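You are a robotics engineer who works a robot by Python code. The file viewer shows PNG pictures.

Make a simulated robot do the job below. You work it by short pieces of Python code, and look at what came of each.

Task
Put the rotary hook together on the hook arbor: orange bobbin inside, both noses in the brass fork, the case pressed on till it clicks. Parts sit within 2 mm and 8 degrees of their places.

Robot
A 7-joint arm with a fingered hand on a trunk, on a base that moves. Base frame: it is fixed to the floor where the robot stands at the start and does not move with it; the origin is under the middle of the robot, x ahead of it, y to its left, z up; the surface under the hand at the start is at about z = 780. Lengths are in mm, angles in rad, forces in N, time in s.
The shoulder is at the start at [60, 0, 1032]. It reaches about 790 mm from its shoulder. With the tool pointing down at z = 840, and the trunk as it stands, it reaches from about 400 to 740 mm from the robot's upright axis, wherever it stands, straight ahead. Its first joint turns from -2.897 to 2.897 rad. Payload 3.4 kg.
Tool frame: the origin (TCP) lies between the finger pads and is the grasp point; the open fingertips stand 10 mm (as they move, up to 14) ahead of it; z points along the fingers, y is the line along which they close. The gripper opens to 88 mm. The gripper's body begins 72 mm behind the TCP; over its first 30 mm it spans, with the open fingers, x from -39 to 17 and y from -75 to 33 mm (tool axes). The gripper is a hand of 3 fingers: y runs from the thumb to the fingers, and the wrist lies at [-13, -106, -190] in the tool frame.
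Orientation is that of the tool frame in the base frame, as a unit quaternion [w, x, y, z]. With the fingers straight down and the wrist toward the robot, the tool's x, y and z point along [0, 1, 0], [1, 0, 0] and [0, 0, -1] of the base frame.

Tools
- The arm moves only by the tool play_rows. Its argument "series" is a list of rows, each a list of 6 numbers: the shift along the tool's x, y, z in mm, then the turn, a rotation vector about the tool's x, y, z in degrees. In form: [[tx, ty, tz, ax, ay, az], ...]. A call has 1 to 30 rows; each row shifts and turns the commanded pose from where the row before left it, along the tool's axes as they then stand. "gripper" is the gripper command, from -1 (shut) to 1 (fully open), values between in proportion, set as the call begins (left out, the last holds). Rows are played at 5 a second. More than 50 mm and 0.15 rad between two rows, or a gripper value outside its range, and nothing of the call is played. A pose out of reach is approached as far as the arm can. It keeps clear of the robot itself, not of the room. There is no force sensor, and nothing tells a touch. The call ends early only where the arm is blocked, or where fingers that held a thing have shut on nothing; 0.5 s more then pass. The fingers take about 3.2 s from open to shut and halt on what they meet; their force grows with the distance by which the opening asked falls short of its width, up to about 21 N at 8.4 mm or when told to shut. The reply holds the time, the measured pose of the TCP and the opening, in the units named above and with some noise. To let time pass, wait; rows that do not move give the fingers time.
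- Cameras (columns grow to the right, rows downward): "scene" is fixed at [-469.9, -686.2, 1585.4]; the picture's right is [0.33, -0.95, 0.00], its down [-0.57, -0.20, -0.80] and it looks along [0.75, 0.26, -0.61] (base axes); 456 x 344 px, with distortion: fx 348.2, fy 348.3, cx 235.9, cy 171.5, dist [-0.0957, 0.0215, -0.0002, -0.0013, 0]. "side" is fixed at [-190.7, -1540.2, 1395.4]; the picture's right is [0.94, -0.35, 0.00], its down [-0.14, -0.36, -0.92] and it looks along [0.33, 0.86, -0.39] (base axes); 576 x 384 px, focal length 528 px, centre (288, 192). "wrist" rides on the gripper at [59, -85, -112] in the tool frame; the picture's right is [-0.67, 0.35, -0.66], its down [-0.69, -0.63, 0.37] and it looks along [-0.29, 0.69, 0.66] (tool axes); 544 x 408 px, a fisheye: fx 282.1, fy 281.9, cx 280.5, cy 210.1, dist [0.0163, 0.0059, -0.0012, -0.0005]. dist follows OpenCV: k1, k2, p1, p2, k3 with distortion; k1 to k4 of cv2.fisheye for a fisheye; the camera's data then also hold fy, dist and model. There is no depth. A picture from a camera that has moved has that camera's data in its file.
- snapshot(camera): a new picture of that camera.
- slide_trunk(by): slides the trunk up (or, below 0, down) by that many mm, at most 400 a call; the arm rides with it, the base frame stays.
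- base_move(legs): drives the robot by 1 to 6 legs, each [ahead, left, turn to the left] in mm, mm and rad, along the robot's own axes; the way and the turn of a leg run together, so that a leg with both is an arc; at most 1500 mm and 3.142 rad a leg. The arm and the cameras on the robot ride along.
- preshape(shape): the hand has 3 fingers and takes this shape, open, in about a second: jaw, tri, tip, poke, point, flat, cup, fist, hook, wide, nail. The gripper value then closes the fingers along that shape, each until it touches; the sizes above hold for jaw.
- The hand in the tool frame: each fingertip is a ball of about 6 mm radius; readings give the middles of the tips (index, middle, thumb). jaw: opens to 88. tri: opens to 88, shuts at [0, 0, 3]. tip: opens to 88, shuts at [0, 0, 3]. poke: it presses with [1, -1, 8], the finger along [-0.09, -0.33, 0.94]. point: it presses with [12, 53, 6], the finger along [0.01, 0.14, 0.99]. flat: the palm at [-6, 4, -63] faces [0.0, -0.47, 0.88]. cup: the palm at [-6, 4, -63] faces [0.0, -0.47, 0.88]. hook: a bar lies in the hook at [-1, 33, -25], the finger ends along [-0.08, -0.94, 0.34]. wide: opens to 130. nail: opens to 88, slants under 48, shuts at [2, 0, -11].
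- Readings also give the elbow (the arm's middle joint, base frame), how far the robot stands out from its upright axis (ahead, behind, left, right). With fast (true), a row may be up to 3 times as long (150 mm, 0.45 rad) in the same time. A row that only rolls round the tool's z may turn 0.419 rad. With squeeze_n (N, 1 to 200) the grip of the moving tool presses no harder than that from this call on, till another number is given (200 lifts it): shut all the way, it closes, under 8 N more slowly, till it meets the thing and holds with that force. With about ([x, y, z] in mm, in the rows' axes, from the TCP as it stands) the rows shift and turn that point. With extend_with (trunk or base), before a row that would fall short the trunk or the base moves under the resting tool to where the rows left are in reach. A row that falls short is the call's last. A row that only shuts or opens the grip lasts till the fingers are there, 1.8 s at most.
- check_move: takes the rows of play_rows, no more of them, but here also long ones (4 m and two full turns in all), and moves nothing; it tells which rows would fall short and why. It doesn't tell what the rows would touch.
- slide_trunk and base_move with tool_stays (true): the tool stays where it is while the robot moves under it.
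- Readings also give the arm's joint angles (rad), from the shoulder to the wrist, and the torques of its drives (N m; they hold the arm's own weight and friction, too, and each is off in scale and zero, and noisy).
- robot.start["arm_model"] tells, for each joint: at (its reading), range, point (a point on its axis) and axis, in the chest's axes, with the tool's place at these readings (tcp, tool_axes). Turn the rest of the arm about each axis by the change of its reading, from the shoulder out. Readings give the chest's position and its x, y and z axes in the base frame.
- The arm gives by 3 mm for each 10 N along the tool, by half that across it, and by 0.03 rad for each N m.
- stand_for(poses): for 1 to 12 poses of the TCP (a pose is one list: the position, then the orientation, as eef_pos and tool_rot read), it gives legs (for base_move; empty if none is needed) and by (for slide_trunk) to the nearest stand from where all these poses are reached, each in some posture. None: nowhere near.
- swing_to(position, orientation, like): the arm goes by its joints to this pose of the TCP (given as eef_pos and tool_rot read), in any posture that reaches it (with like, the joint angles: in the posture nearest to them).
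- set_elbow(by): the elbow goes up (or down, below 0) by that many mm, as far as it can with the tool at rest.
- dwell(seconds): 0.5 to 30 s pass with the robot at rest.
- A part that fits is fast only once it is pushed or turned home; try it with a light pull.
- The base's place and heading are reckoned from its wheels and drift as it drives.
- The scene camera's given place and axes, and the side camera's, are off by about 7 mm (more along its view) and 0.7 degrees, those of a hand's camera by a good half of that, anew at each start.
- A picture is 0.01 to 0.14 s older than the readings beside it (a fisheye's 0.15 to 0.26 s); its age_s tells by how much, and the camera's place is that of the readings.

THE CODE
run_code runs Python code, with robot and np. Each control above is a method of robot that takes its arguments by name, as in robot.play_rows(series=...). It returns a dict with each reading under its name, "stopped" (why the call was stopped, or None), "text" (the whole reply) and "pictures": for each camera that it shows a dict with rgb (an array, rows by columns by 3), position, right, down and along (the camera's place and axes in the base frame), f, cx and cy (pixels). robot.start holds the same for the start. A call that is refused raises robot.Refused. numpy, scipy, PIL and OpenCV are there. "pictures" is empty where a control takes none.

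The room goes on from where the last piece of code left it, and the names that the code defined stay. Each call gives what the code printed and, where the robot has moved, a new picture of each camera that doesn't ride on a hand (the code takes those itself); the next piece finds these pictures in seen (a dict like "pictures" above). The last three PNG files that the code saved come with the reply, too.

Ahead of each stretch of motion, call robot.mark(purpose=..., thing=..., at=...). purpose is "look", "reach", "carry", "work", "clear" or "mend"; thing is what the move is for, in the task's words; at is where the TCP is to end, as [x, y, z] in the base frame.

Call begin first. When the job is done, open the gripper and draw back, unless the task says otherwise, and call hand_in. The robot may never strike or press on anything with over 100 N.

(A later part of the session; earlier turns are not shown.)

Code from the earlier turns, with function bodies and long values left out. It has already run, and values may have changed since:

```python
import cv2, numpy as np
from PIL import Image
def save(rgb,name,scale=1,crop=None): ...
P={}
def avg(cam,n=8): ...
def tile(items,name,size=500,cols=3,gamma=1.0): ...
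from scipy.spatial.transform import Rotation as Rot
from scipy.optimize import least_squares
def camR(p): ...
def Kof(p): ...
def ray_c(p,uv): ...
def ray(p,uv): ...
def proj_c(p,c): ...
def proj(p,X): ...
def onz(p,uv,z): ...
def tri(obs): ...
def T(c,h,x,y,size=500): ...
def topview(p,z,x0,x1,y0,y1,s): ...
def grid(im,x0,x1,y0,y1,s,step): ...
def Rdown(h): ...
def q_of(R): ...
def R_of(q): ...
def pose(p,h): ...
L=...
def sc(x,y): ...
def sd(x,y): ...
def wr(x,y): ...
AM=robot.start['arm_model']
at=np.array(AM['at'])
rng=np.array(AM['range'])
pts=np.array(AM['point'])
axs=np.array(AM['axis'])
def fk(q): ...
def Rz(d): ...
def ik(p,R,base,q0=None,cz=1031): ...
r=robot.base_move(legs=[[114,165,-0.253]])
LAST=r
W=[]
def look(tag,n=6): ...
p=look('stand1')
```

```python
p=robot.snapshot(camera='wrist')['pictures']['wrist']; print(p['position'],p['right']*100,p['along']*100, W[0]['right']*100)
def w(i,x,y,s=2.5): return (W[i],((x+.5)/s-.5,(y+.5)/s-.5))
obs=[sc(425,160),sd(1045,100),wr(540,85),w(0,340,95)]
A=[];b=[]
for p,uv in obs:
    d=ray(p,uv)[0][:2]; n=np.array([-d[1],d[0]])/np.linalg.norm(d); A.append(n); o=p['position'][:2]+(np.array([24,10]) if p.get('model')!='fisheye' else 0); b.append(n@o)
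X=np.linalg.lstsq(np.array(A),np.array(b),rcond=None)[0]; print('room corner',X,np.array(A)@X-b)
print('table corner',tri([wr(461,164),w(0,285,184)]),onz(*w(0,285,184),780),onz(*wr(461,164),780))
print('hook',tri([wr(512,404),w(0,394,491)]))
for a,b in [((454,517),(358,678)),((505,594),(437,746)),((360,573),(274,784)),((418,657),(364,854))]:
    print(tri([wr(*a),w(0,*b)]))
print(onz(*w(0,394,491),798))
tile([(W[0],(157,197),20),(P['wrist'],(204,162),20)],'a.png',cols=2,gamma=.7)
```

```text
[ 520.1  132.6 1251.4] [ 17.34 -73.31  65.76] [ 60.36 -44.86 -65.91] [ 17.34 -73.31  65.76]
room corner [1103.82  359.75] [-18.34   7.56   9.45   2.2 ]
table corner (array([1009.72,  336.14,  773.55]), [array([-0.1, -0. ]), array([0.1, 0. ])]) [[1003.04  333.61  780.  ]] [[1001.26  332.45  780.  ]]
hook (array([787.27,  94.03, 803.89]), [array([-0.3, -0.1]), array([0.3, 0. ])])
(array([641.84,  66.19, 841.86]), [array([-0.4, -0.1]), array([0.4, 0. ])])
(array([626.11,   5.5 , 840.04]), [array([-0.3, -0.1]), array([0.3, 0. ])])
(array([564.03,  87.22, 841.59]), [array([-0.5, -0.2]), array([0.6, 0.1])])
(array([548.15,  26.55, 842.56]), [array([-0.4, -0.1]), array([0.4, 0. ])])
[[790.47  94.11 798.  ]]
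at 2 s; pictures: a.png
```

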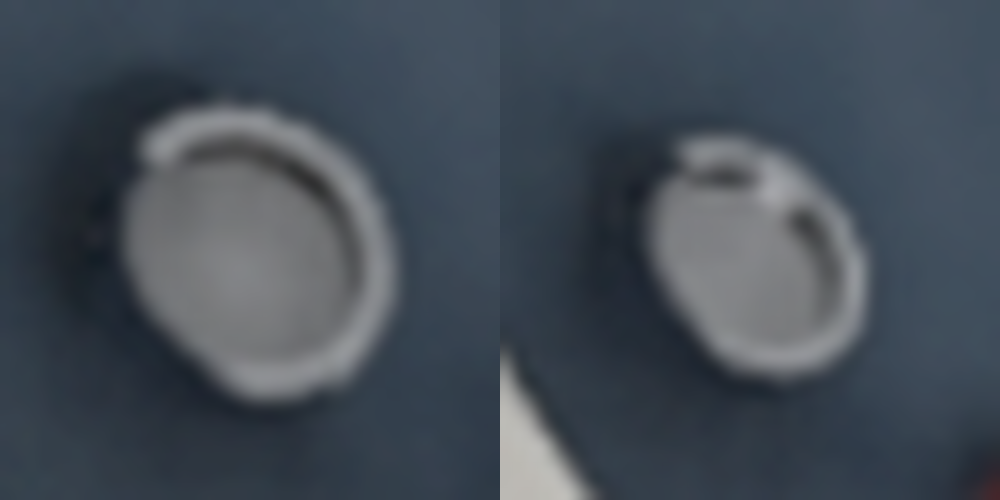

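```python
CAM_T=np.array([59.,-85.,-112.]); CAM_R=R_of(robot.start['tool_rot']).T@camR(P['wrist'])
def tcp_of(p):
    R=camR(p)@CAM_R.T; return np.array(p['position'])-R@CAM_T,R
print(tcp_of(W[0]))
CMD=[tcp_of(W[0])[0],Rdown(-14.35)]
LOG=[]
def rows_for(wps,step=35,astep=7.5,start=None):
    p0,R0=start if start else CMD; rows=[]
    for wp in wps:
        p1,R1=np.array(wp[0],float),wp[1]; st=wp[2] if len(wp)>2 else step
        if np.isscalar(R1): R1=Rdown(R1)
        rv=Rot.from_matrix(R0.T@R1).as_rotvec(degrees=True)
        n=int(max(1,np.ceil(np.linalg.norm(p1-p0)/st-1e-6),np.ceil(np.linalg.norm(rv)/astep-1e-6)))
        R=R0.copy()
        for i in range(n):
            rows.append([float(a) for a in np.r_[R.T@(p1-p0)/n,rv/n]]); R=R@Rot.from_rotvec(rv/n,degrees=True).as_matrix()
        p0,R0=p1,R1
    return rows,(p0,R0)
def head(R): return np.degrees(np.arctan2(R[1,1],R[0,1]))
def report(r):
    global LAST
    LAST=r; R=R_of(r['tool_rot'])
    print('t',r['t'],'stopped',r['stopped'],'eef',r['eef_pos'],'cmd',CMD[0],'err',np.array(r['eef_pos'])-CMD[0],'rot err',Rot.from_matrix(R@CMD[1].T).as_rotvec(degrees=True),'open',r['opening'])
    print('  tips',r['fingertips'],'q',r['joint angles'],'\n  tau',r['joint torques'],'chest',r['chest position'],'base',r['robot x, y, heading'])
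    LOG.append((CMD[0].copy(),CMD[1].copy(),{k:v for k,v in r.items() if k!='pictures'}))
def go(wps,step=35,astep=7.5,check=True,**kw):
    rows,end=rows_for(wps,step,astep)
    assert len(rows)<=30,len(rows)
    r=robot.play_rows(series=rows,**kw); CMD[0],CMD[1]=end; report(r); return r
def chk(wps,**kw):
    rows,end=rows_for(wps,**kw); print(len(rows),robot.check_move(series=rows)['text'])
chk([((750,95,900),-35),((790,94,790),-35)])
chk([((750,95,900),-35),((790,94,790),-70)])
```

```text
(array([ 588.29,   54.6 , 1139.53]), array([[ 0.24,  0.97,  0.  ],
       [ 0.97, -0.24, -0.  ],
       [-0.  ,  0.  , -1.  ]]))
13 every row is in reach
fingertips at the last pose, as now bent (base frame): [[834.0, 70.0, 787.0], [827.0, 58.0, 786.0], [750.0, 122.0, 788.0]]
14 every row is in reach
fingertips at the last pose, as now bent (base frame): [[813.0, 49.0, 787.0], [800.0, 44.0, 786.0], [774.0, 141.0, 788.0]]
at 2 s; pictures: scene, side
```

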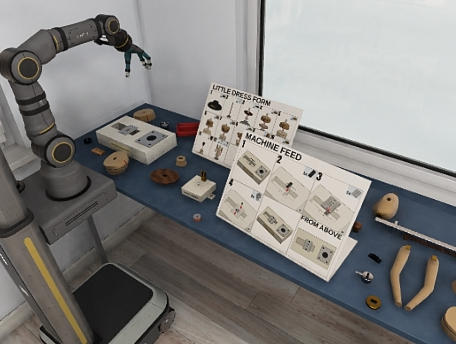

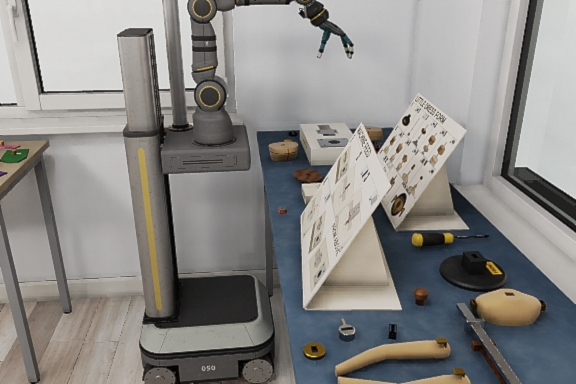

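```python
CMD=[np.array([589.8,54.6,1138.9]),Rdown(-14.3)]
robot.mark(purpose='reach',thing='rotary hook',at=[790,94,790])
r=go([((700,80,1010),-27),((775,94,875),-40)],gripper=0.55)
p=look('above hook'); save(p['rgb'],'wrist.png',2.5); print(tcp_of(p)[0])
uv=proj(p,(790,94,795))[0]; print(uv)
tile([(p,uv,45)],'a.png',size=1000,cols=1,gamma=.7)
```

```text
t 5.0 stopped None eef [777.8, 92.0, 872.0] cmd [775.  94. 875.] err [ 2.8 -2.  -3. ] rot err [-0.31 -0.15  0.31] open 69.0
  tips [[5.1, 39.8, 4.0], [-9.5, 39.9, 3.1], [0.2, -39.6, 3.2]] q [-0.295, 0.796, -0.019, 1.307, -0.703, 0.649, 1.215] 
  tau [-0.03, -12.08, -0.15, -5.68, -0.14, -0.07, 0.03] chest [134.4, 149.2, 1031.7] base [134.6, 150.3, -0.252]
view 1 above hook [749.  191.5 985.1]
[777.21  91.42 873.57]
[200.49 268.99]
at 5 s; pictures: scene, side, wrist.png, a.png
```

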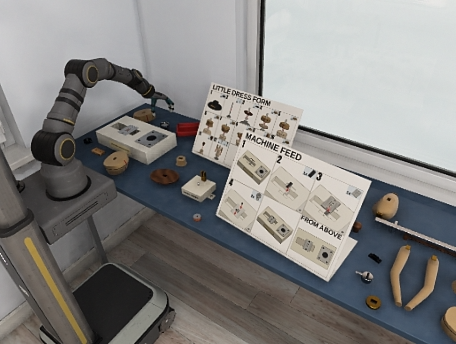

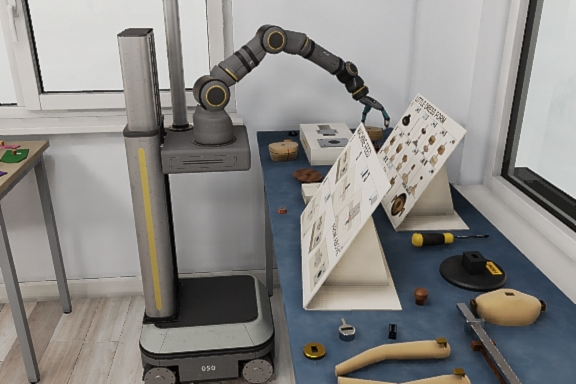

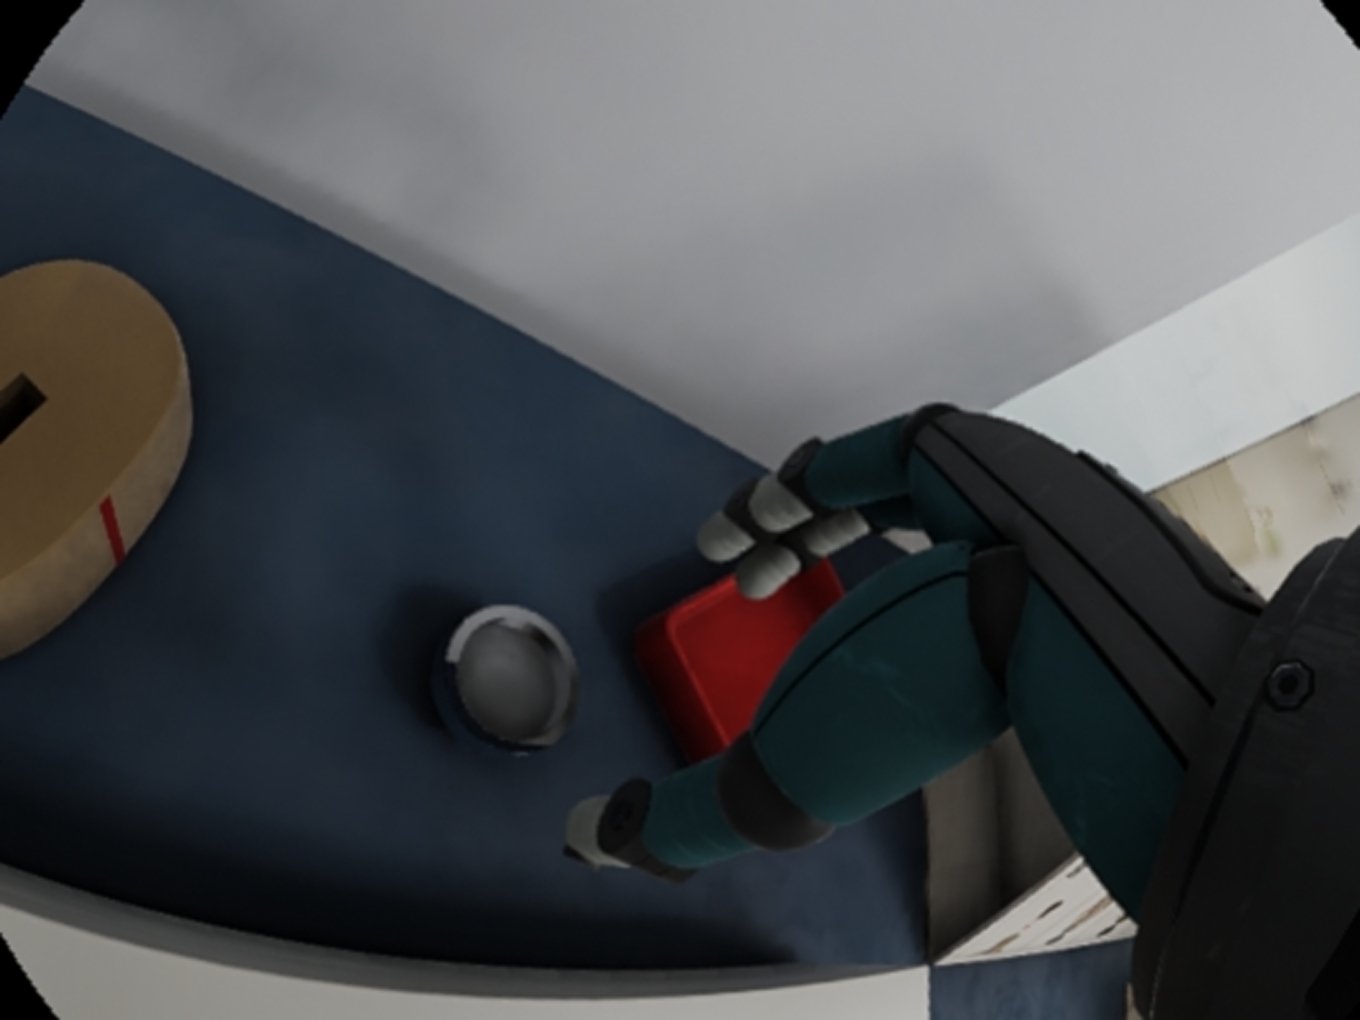

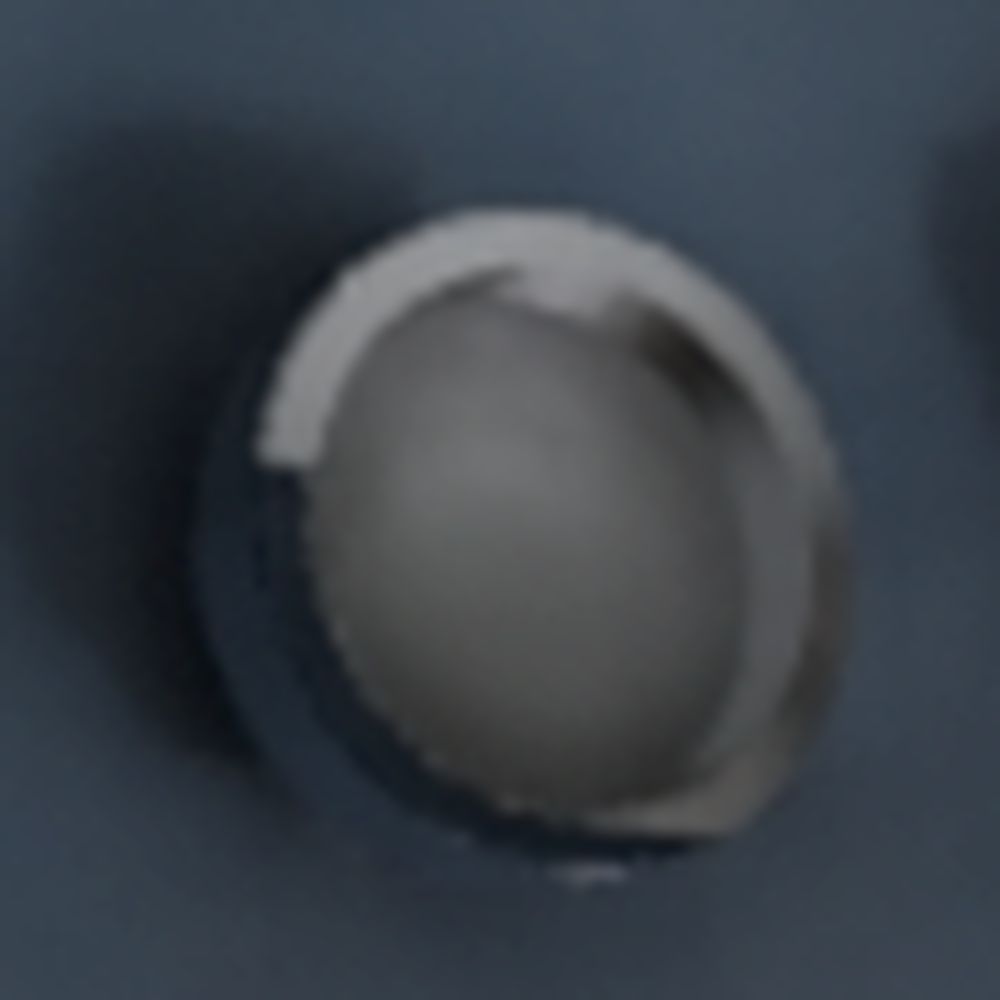

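```python
def enh(a,lo=0.5,hi=99.7,gamma=.6):
    a=a.astype(np.float32); l,h=np.percentile(a,[lo,hi]); return (255*np.clip((a-l)/(h-l),0,1)**gamma).astype(np.uint8)
def virt(p,X,half,size=900,gamma=.6,hi=99.7,lo=.5):
    d=np.array(X,float)-p['position']; D=np.linalg.norm(d); a=d/D; rt=np.cross(a,[0,0,1.]); rt/=np.linalg.norm(rt); dn=np.cross(a,rt)
    v=dict(position=np.array(p['position']),right=rt,down=dn,along=a,f=size/2*D/half,cx=size/2,cy=size/2)
    U,V=np.meshgrid(np.arange(size),np.arange(size)); dd=ray(v,np.c_[U.ravel(),V.ravel()])
    uv=proj_c(p,dd@camR(p)).astype(np.float32).reshape(size,size,2)
    v['f32']=cv2.remap(p['f32'].astype(np.float32),uv[...,0],uv[...,1],cv2.INTER_LANCZOS4); v['rgb']=enh(v['f32'],lo=lo,hi=hi,gamma=gamma); v['src']=p; return v
def circ(c,r,a0=0,a1=360,n=72):
    a=np.radians(np.linspace(a0,a1,n)); return np.c_[c[0]+r*np.cos(a),c[1]+r*np.sin(a),np.full(n,c[2])]
def dots(v,X,col=(255,255,0),im=None,rad=1):
    im=v['rgb'].copy() if im is None else im
    for u in proj(v,X):
        if np.all(np.abs(u)<5000): cv2.circle(im,(int(round(u[0])),int(round(u[1]))),rad,col,-1)
    return im
def put(ims,name): Image.fromarray(np.hstack(ims) if isinstance(ims,list) else ims).save(name)
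W[1].update({k:v for k,v in avg('wrist',20).items() if k in('rgb','f32')})
v=virt(W[1],(790,94,795),35,gamma=.5,hi=90); put(v['rgb'],'a.png')
v0=virt(W[0],(790,94,795),35,600); v1=virt(P['wrist'],(790,94,795),35,600); put([v0['rgb'],v1['rgb']],'b.png')
```

```text
at 5 s; pictures: a.png, b.png
```

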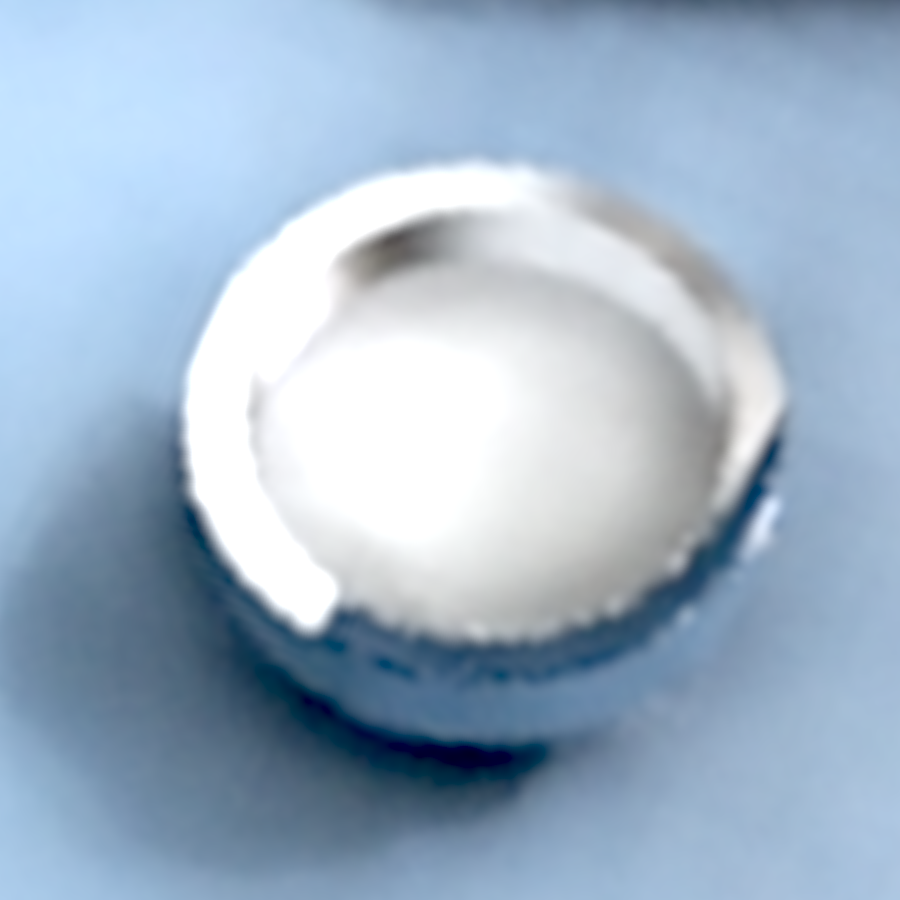

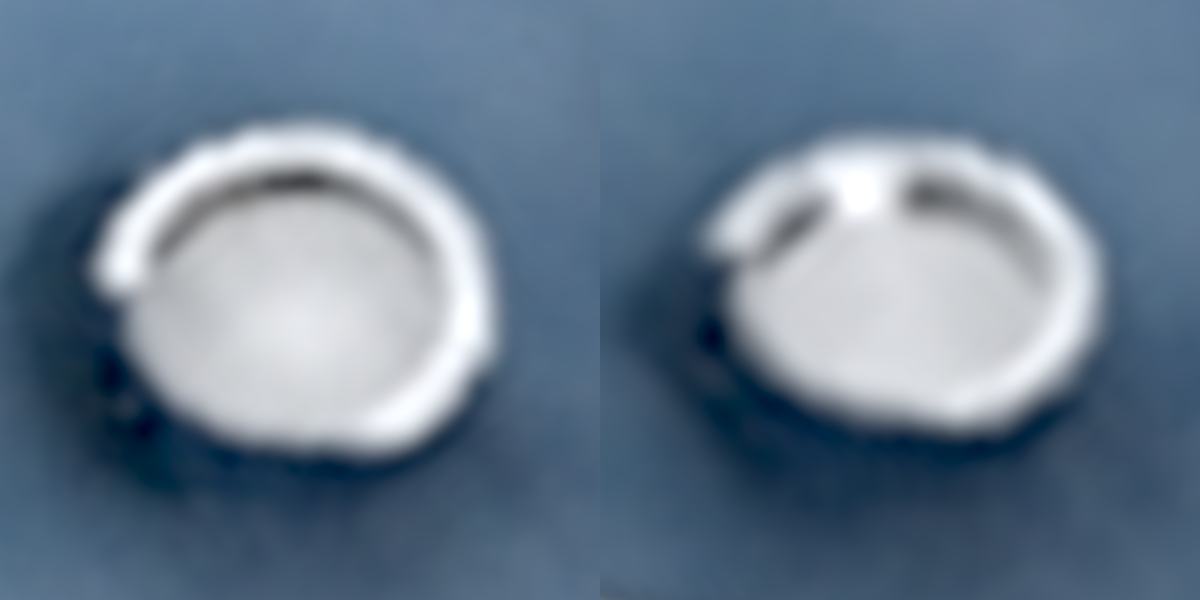

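```python
def fitc(XY):
    A=np.c_[2*XY[:,:2],np.ones(len(XY))]; s=np.linalg.lstsq(A,(XY[:,:2]**2).sum(1),rcond=None)[0]; r=np.sqrt(s[2]+s[0]**2+s[1]**2)
    return np.array([s[0],s[1],r,np.std(np.linalg.norm(XY[:,:2]-s[:2],axis=1))])
o1=[(305,630),(240,572),(198,505),(184,430),(195,345),(235,275),(300,215),(380,175),(480,160),(570,178),(660,225),(740,305)]
o0=[(97,265),(130,205),(190,155),(300,122),(390,155),(460,220),(495,300)]
oS=[(108,235),(150,180),(210,148),(290,135),(380,148),(460,205),(502,280)]
for z in (795,800,805,810):
    print(z,fitc(onz(v,o1,z)),fitc(onz(v0,o0,z)),fitc(onz(v1,oS,z)))
print(tri([(v,(320,610)),(v0,(118,285)),(v1,(130,250))]))
low=[(215,580),(250,645),(330,700),(400,730),(480,742),(560,735),(640,705),(720,635),(772,540)]
mid=[(335,640),(400,668),(480,682),(580,665),(660,625),(740,530)]
flo=[(335,300),(400,272),(470,262),(560,272),(640,315),(700,380)]
near=[(345,600),(420,632),(500,640),(580,622),(650,585),(710,520)]
for z in (785,790,795,800):
    print(z,fitc(onz(v,low,z)),fitc(onz(v,mid,z)),fitc(onz(v,flo,z)),fitc(onz(v,near,z)))
v=virt(W[1],(790,94,795),35,gamma=.55,hi=99.9); put(v['rgb'],'a.png')
vs=virt(P['scene'],tri([(P['scene'],(164,125)),(P['wrist'],(204,162))])[0],50); put(vs['rgb'],'b.png')
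```

```text
795 [789.6   89.61  23.11   0.2 ] [790.81  94.83  23.1    0.58] [792.96  94.57  23.66   0.36]
800 [788.53  92.29  22.5    0.19] [787.84  95.24  22.85   0.57] [788.42  94.41  23.4    0.35]
805 [787.47  94.97  21.9    0.19] [784.87  95.66  22.6    0.56] [783.89  94.25  23.14   0.35]
810 [786.4   97.65  21.29   0.18] [781.91  96.07  22.34   0.56] [779.35  94.1   22.88   0.34]
(array([791.61, 114.08, 801.46]), [array([ 2.5, 11.9]), array([ 7.6, -4.4]), array([-2.5, -1.9])])
785 [788.81  89.65  23.86   0.17] [790.22  86.11  22.43   0.08] [789.27  89.74  20.31   0.08] [790.86  84.48  20.62   0.09]
790 [787.82  92.19  23.26   0.17] [789.19  88.75  21.87   0.07] [788.27  92.29  19.81   0.07] [789.81  87.15  20.1    0.08]
795 [786.82  94.74  22.67   0.17] [788.16  91.38  21.31   0.07] [787.26  94.83  19.3    0.07] [788.77  89.83  19.59   0.08]
800 [785.83  97.28  22.07   0.16] [787.13  94.01  20.75   0.07] [786.26  97.37  18.79   0.07] [787.72  92.5   19.07   0.08]
at 5 s; pictures: a.png, b.png
```

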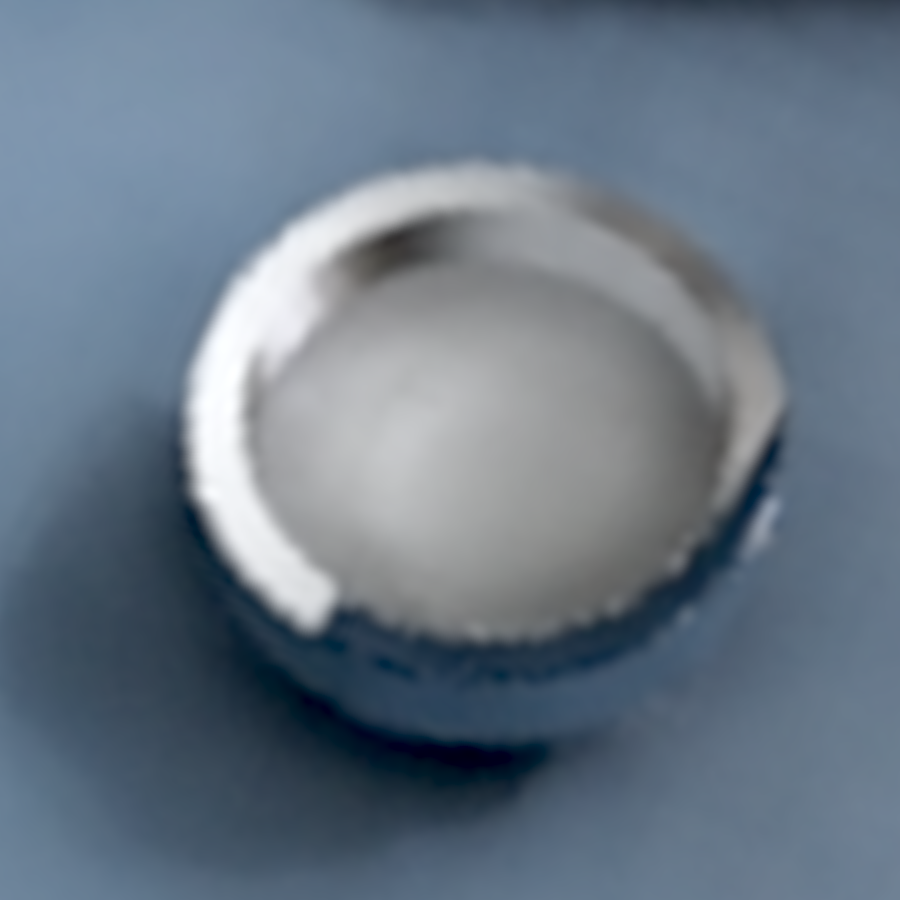

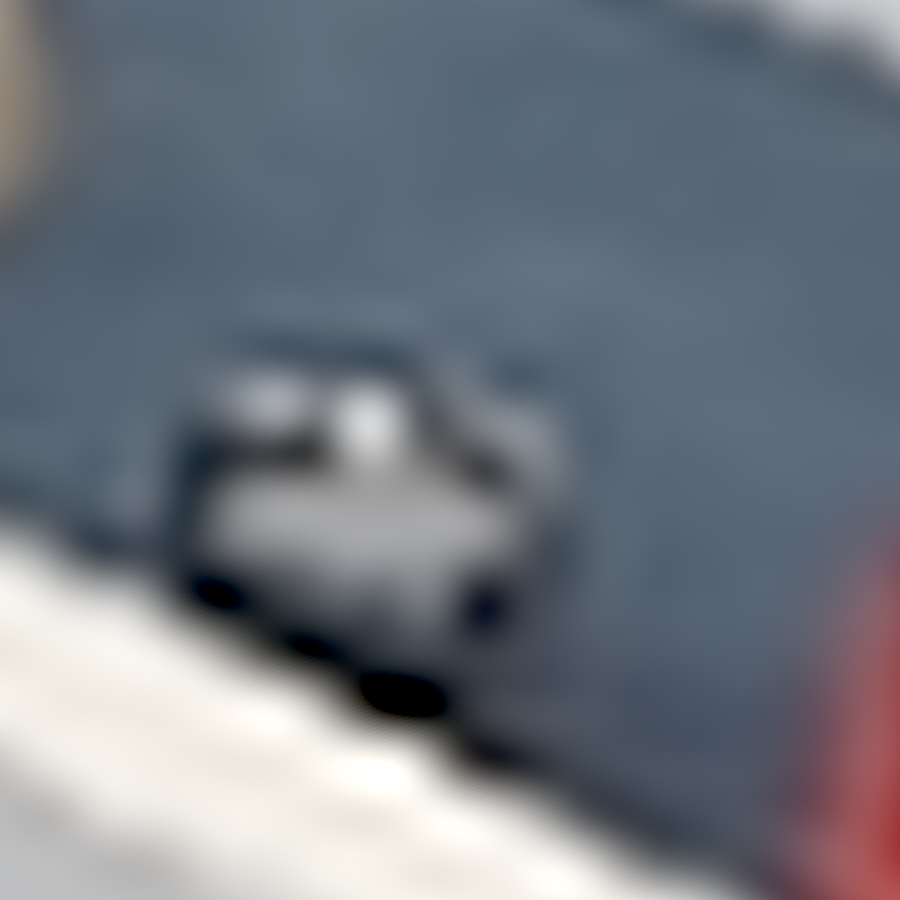

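```python
def top(p,c,half=32,size=700,gamma=.55,hi=99.8):
    s=size/(2*half); t=(np.arange(size)-size/2)/s
    Y,X=np.meshgrid(c[1]-t,c[0]-t); uv=proj(p,np.c_[X.ravel(),Y.ravel(),np.full(X.size,c[2])]).astype(np.float32).reshape(size,size,2)
    return enh(cv2.remap(p['f32'].astype(np.float32),uv[...,0],uv[...,1],cv2.INTER_LANCZOS4),gamma=gamma,hi=hi)
c=np.array([787.9,93.9,803])
im=dots(v,circ(c,22.1)); dots(v,circ(c,17.8),im=im); dots(v,circ(c-[0,0,8],17.8),(255,0,0),im); dots(v,circ(c-[0,0,11],22.1),(0,255,0),im);dots(v,circ(c-[0,0,22],17.8),(255,0,255),im)
put(im,'a.png')
ims=[]
for p in [W[1],W[0],P['wrist']]:
    a=top(p,c,size=520)
    for rr in (22.1,17.8): cv2.circle(a,(260,260),int(rr*520/64),(255,255,0),1)
    ims.append(a)
put(ims,'b.png')
```

```text
at 5 s; pictures: a.png, b.png
```

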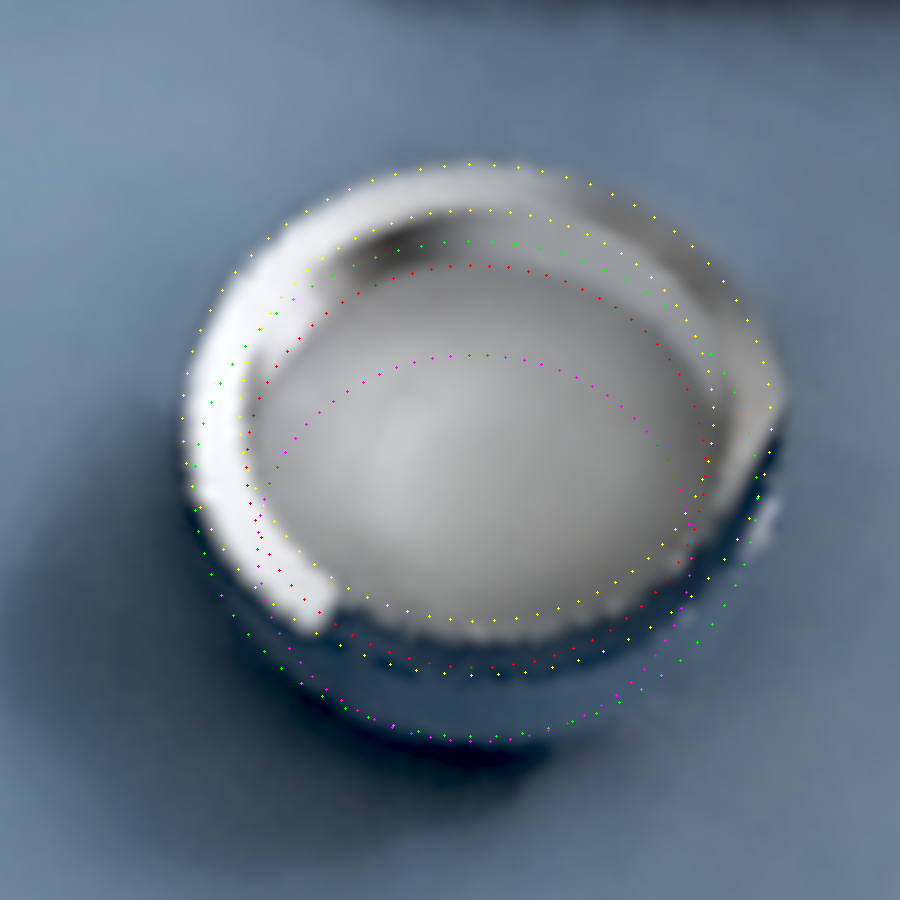

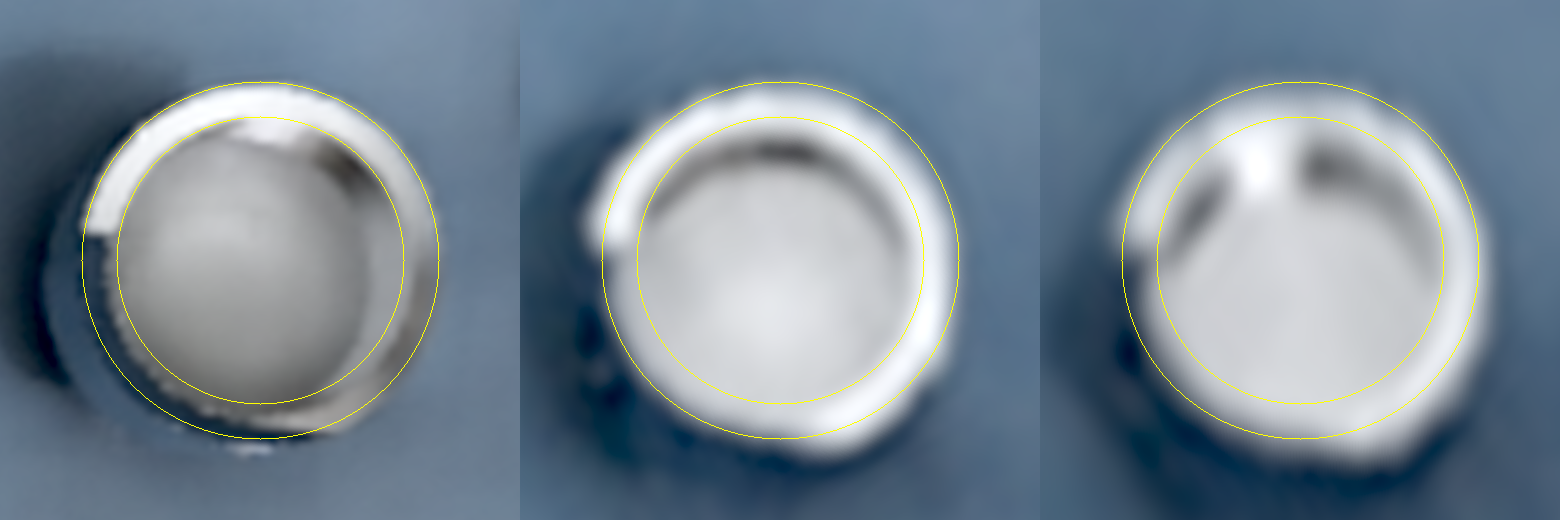

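```python
CMD[0]=np.array([777.3,91.9,873.0])
r=go([((788,94,832),50)],astep=8.3)
p=look('over hook',16); save(p['rgb'],'wrist.png',2.5); print(tcp_of(p)[0],Rot.from_matrix(tcp_of(p)[1]@CMD[1].T).as_rotvec(degrees=True))
v2=virt(p,(788,94,795),35,gamma=.55,hi=99.9)
im=dots(v2,circ(c,22.1)); put(im,'a.png')
```

```text
t 8.0 stopped None eef [785.2, 95.4, 834.3] cmd [788.  94. 832.] err [-2.8  1.4  2.3] rot err [0.04 0.11 0.23] open 69.0
  tips [[5.1, 39.8, 4.0], [-9.5, 39.9, 3.1], [0.2, -39.6, 3.2]] q [0.379, 1.363, 1.084, 0.82, -0.534, 0.962, -1.007] 
  tau [-0.49, -13.35, 3.7, -2.55, 0.36, -0.22, 0.12] chest [134.4, 148.8, 1031.7] base [134.6, 150.3, -0.252]
view 2 over hook [685.8  67.1 947.6]
[784.94  94.89 835.14] [-0.06  0.25  0.41]
at 8 s; pictures: scene, side, wrist.png, a.png
```

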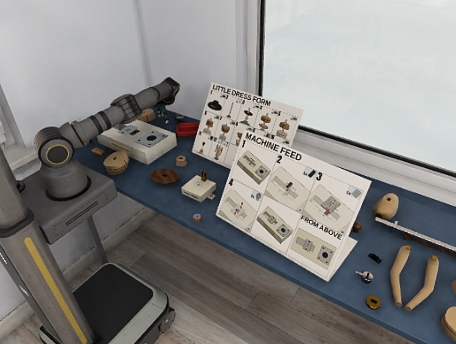

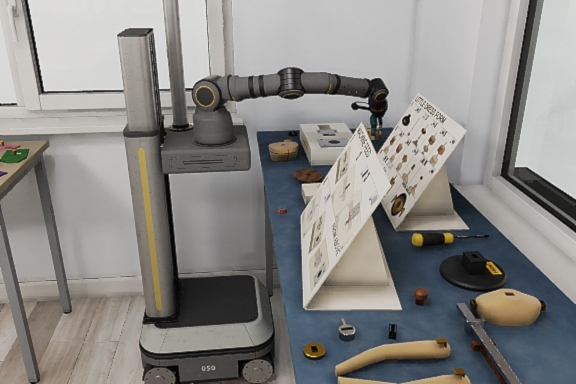

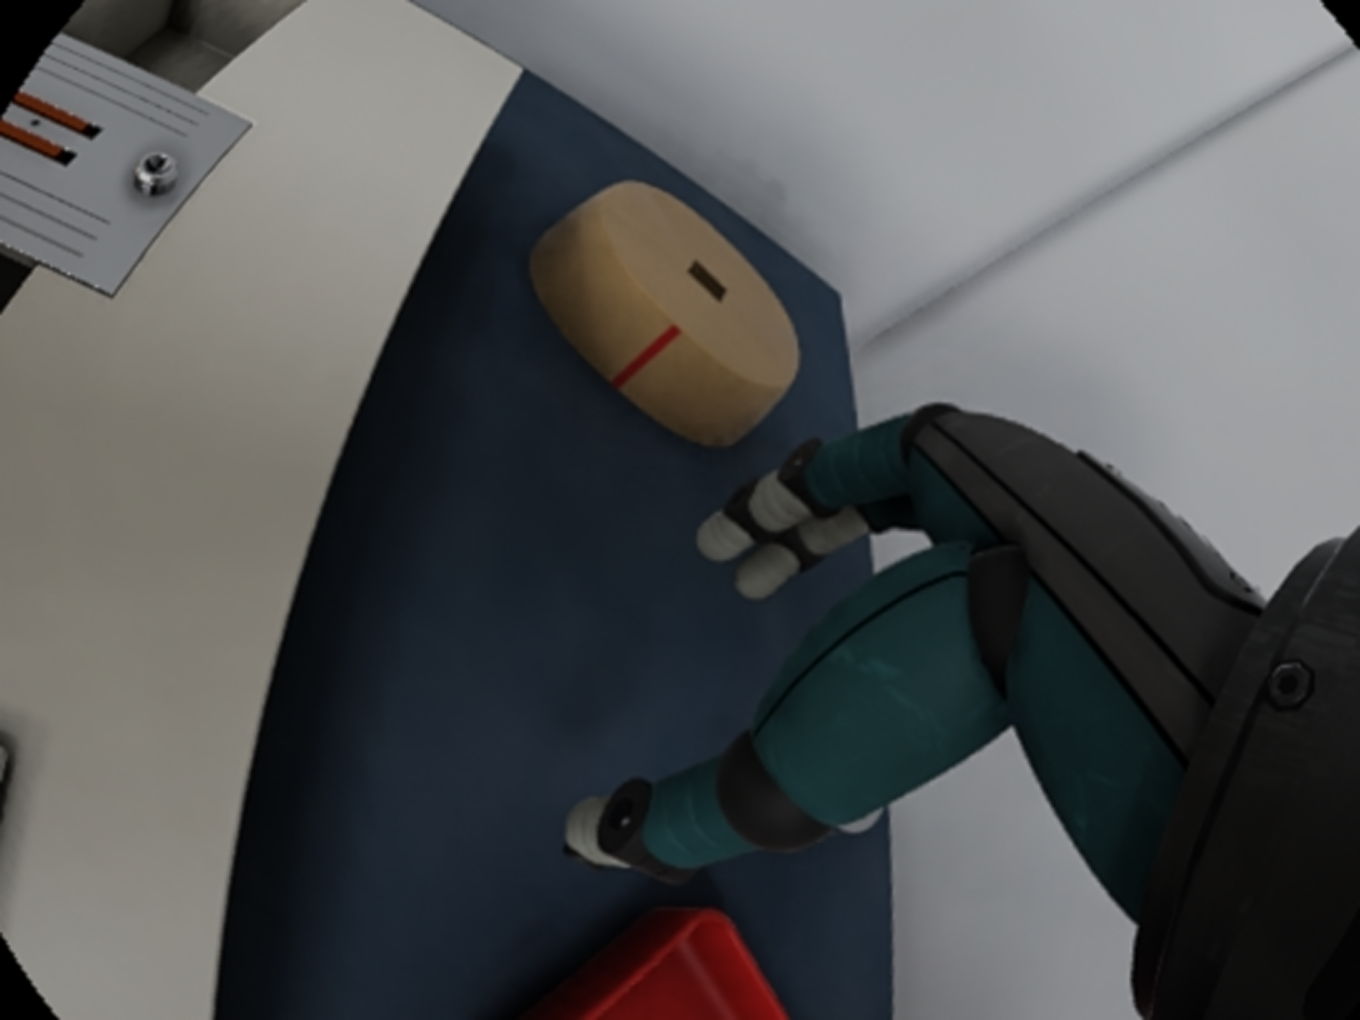

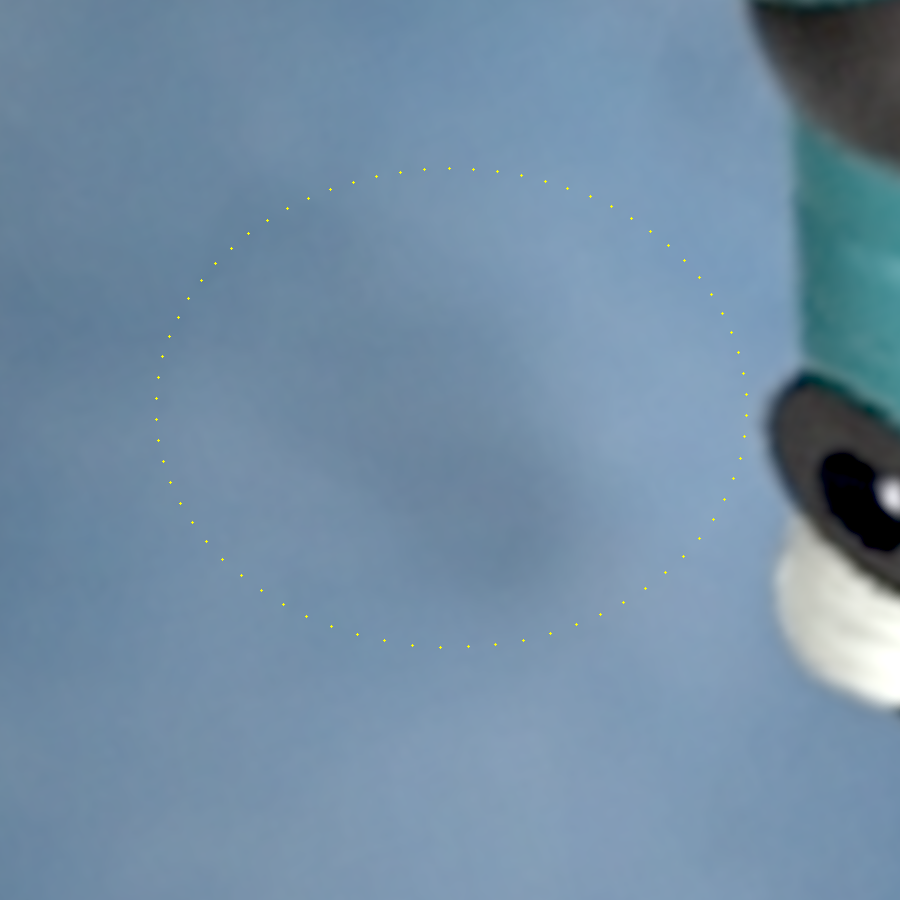

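```python
print(r['text'])
S=avg('scene'); D=avg('side')
tile([(P['scene'],(170,120),40),(S,(170,120),40),(P['side'],(370,140),40),(D,(370,140),40)],'a.png',size=600,cols=2,gamma=.7)
print(onz(*w(2,860,822),790),onz(*w(2,860,822),803))
b=(650,1000,-200,300,2.4)
put(np.vstack([grid(enh(topview(W[i],782,*b),gamma=.5),*b,50) for i in (1,2)]),'b.png')
tile([(W[2],(340,325),30)],'c.png',size=700,cols=1,gamma=.7)
```

```text
t: 8.0
eef_pos: [785.2, 95.4, 834.3]
tool_rot: [-0.001, 0.34, 0.94, 0.0]
opening: 69.0
shape: jaw
fingertips: [[5.1, 39.8, 4.0], [-9.5, 39.9, 3.1], [0.2, -39.6, 3.2]]
joint angles: [0.379, 1.363, 1.084, 0.82, -0.534, 0.962, -1.007]
joint torques: [-0.49, -13.35, 3.7, -2.55, 0.36, -0.22, 0.12]
elbow: [421.6, 8.4, 1071.0]
joints allow a turn about the tool's z of: [2.269, -0.175]
trunk travel left (down, up): [-505.0, 85.0]
robot x, y, heading: [134.6, 150.3, -0.252]
stands out: [687.0, 279.0, 265.0, 277.0]
chest position: [134.4, 148.8, 1031.7]
chest axes: [[0.9693, -0.2457, -0.0002], [0.2457, 0.9693, -0.0005], [0.0003, 0.0004, 1.0]]
[[896.41  42.25 790.  ]] [[879.04  44.3  803.  ]]
at 8 s; pictures: a.png, b.png, c.png
```

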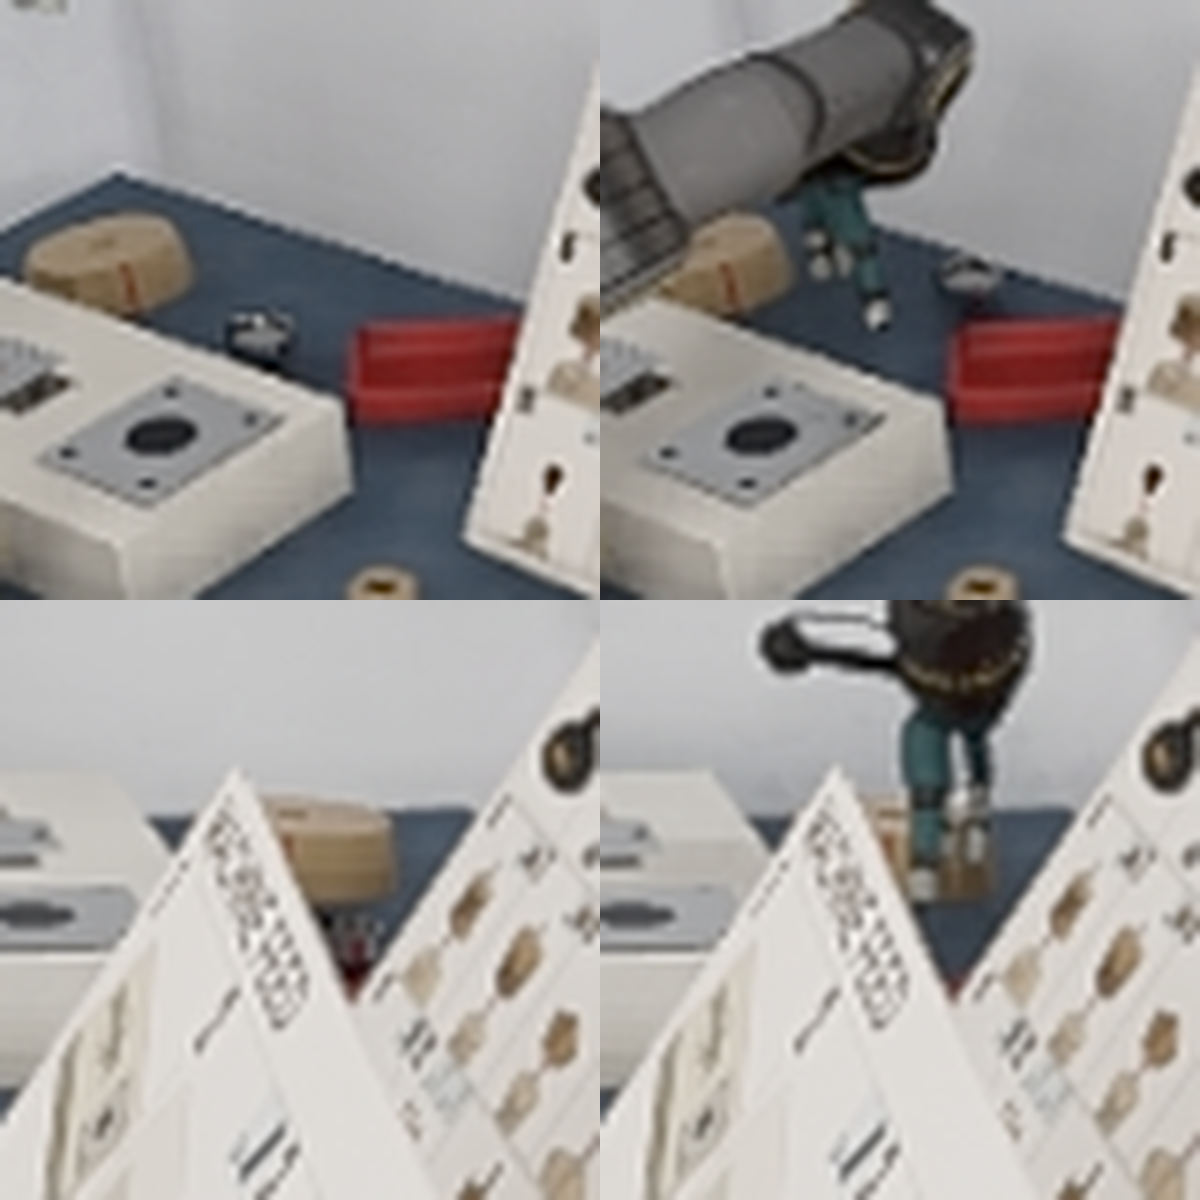

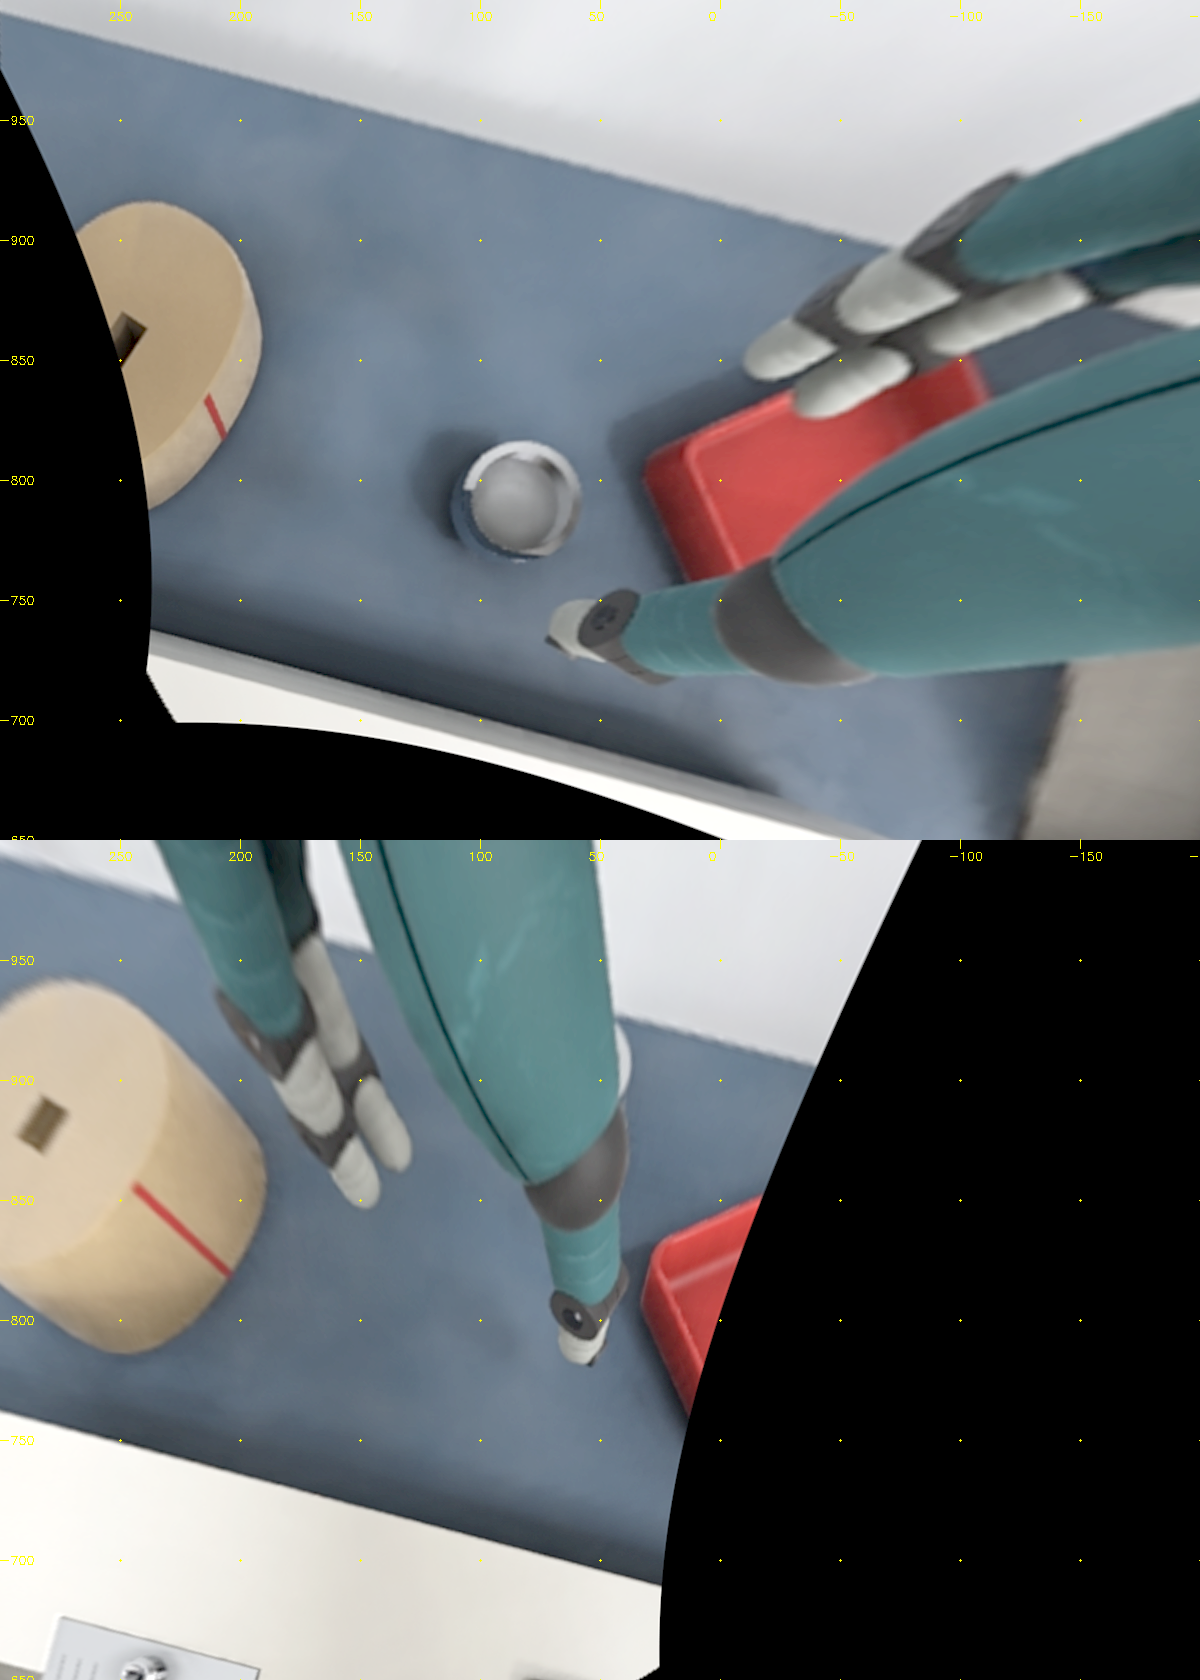

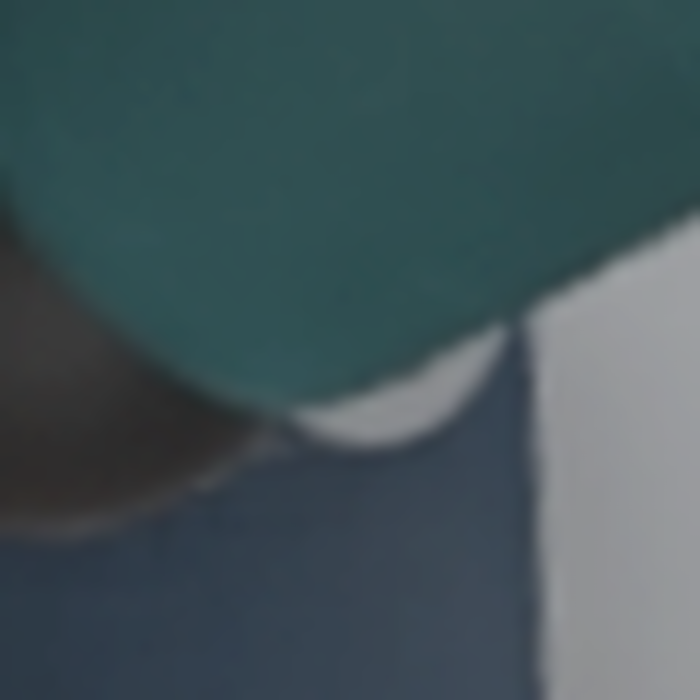

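```python
CMD[0]=np.array([785.1,95.1,834.7])
robot.mark(purpose='mend',thing='rotary hook',at=[882,62,800])
r=go([((787,94,870),50,20),((815,85,900),5)],astep=4)
print(r['text'])
p=look('above hook 2',16); save(p['rgb'],'wrist.png',2.5); print(tcp_of(p)[0],Rot.from_matrix(tcp_of(p)[1]@CMD[1].T).as_rotvec(degrees=True))
v2=virt(p,(882,62,795),40,700,gamma=.55,hi=99.9)
put([v2['rgb'],top(p,(882,62,803),half=35)],'a.png')
```

```text
t 11.3 stopped None eef [815.5, 85.7, 898.5] cmd [815.  85. 900.] err [ 0.5  0.7 -1.5] rot err [-0.01  0.16  0.11] open 69.0
  tips [[5.1, 39.8, 4.0], [-9.5, 39.9, 3.1], [0.2, -39.6, 3.2]] q [0.251, 0.991, 0.705, 1.063, -0.646, 0.634, 0.072] 
  tau [-0.9, -13.27, 2.55, -5.0, -0.05, -0.48, 0.1] chest [134.4, 148.9, 1031.8] base [134.6, 150.3, -0.252]
t: 11.3
eef_pos: [815.5, 85.7, 898.5]
tool_rot: [-0.001, 0.675, 0.738, -0.001]
opening: 69.0
shape: jaw
fingertips: [[5.1, 39.8, 4.0], [-9.5, 39.9, 3.1], [0.2, -39.6, 3.2]]
joint angles: [0.251, 0.991, 0.705, 1.063, -0.646, 0.634, 0.072]
joint torques: [-0.9, -13.27, 2.55, -5.0, -0.05, -0.48, 0.1]
elbow: [407.9, 42.7, 1151.6]
joints allow a turn about the tool's z of: [1.222, -0.524]
trunk travel left (down, up): [-505.0, 85.0]
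robot x, y, heading: [134.6, 150.3, -0.252]
stands out: [740.0, 279.0, 265.0, 277.0]
chest position: [134.4, 148.9, 1031.8]
chest axes: [[0.9694, -0.2457, -0.0002], [0.2457, 0.9694, -0.0005], [0.0003, 0.0005, 1.0]]
view 3 above hook 2 [ 725.7  137.  1011.7]
[815.39  86.2  899.34] [0.1  0.17 0.23]
at 11 s; pictures: scene, side, wrist.png, a.png
```

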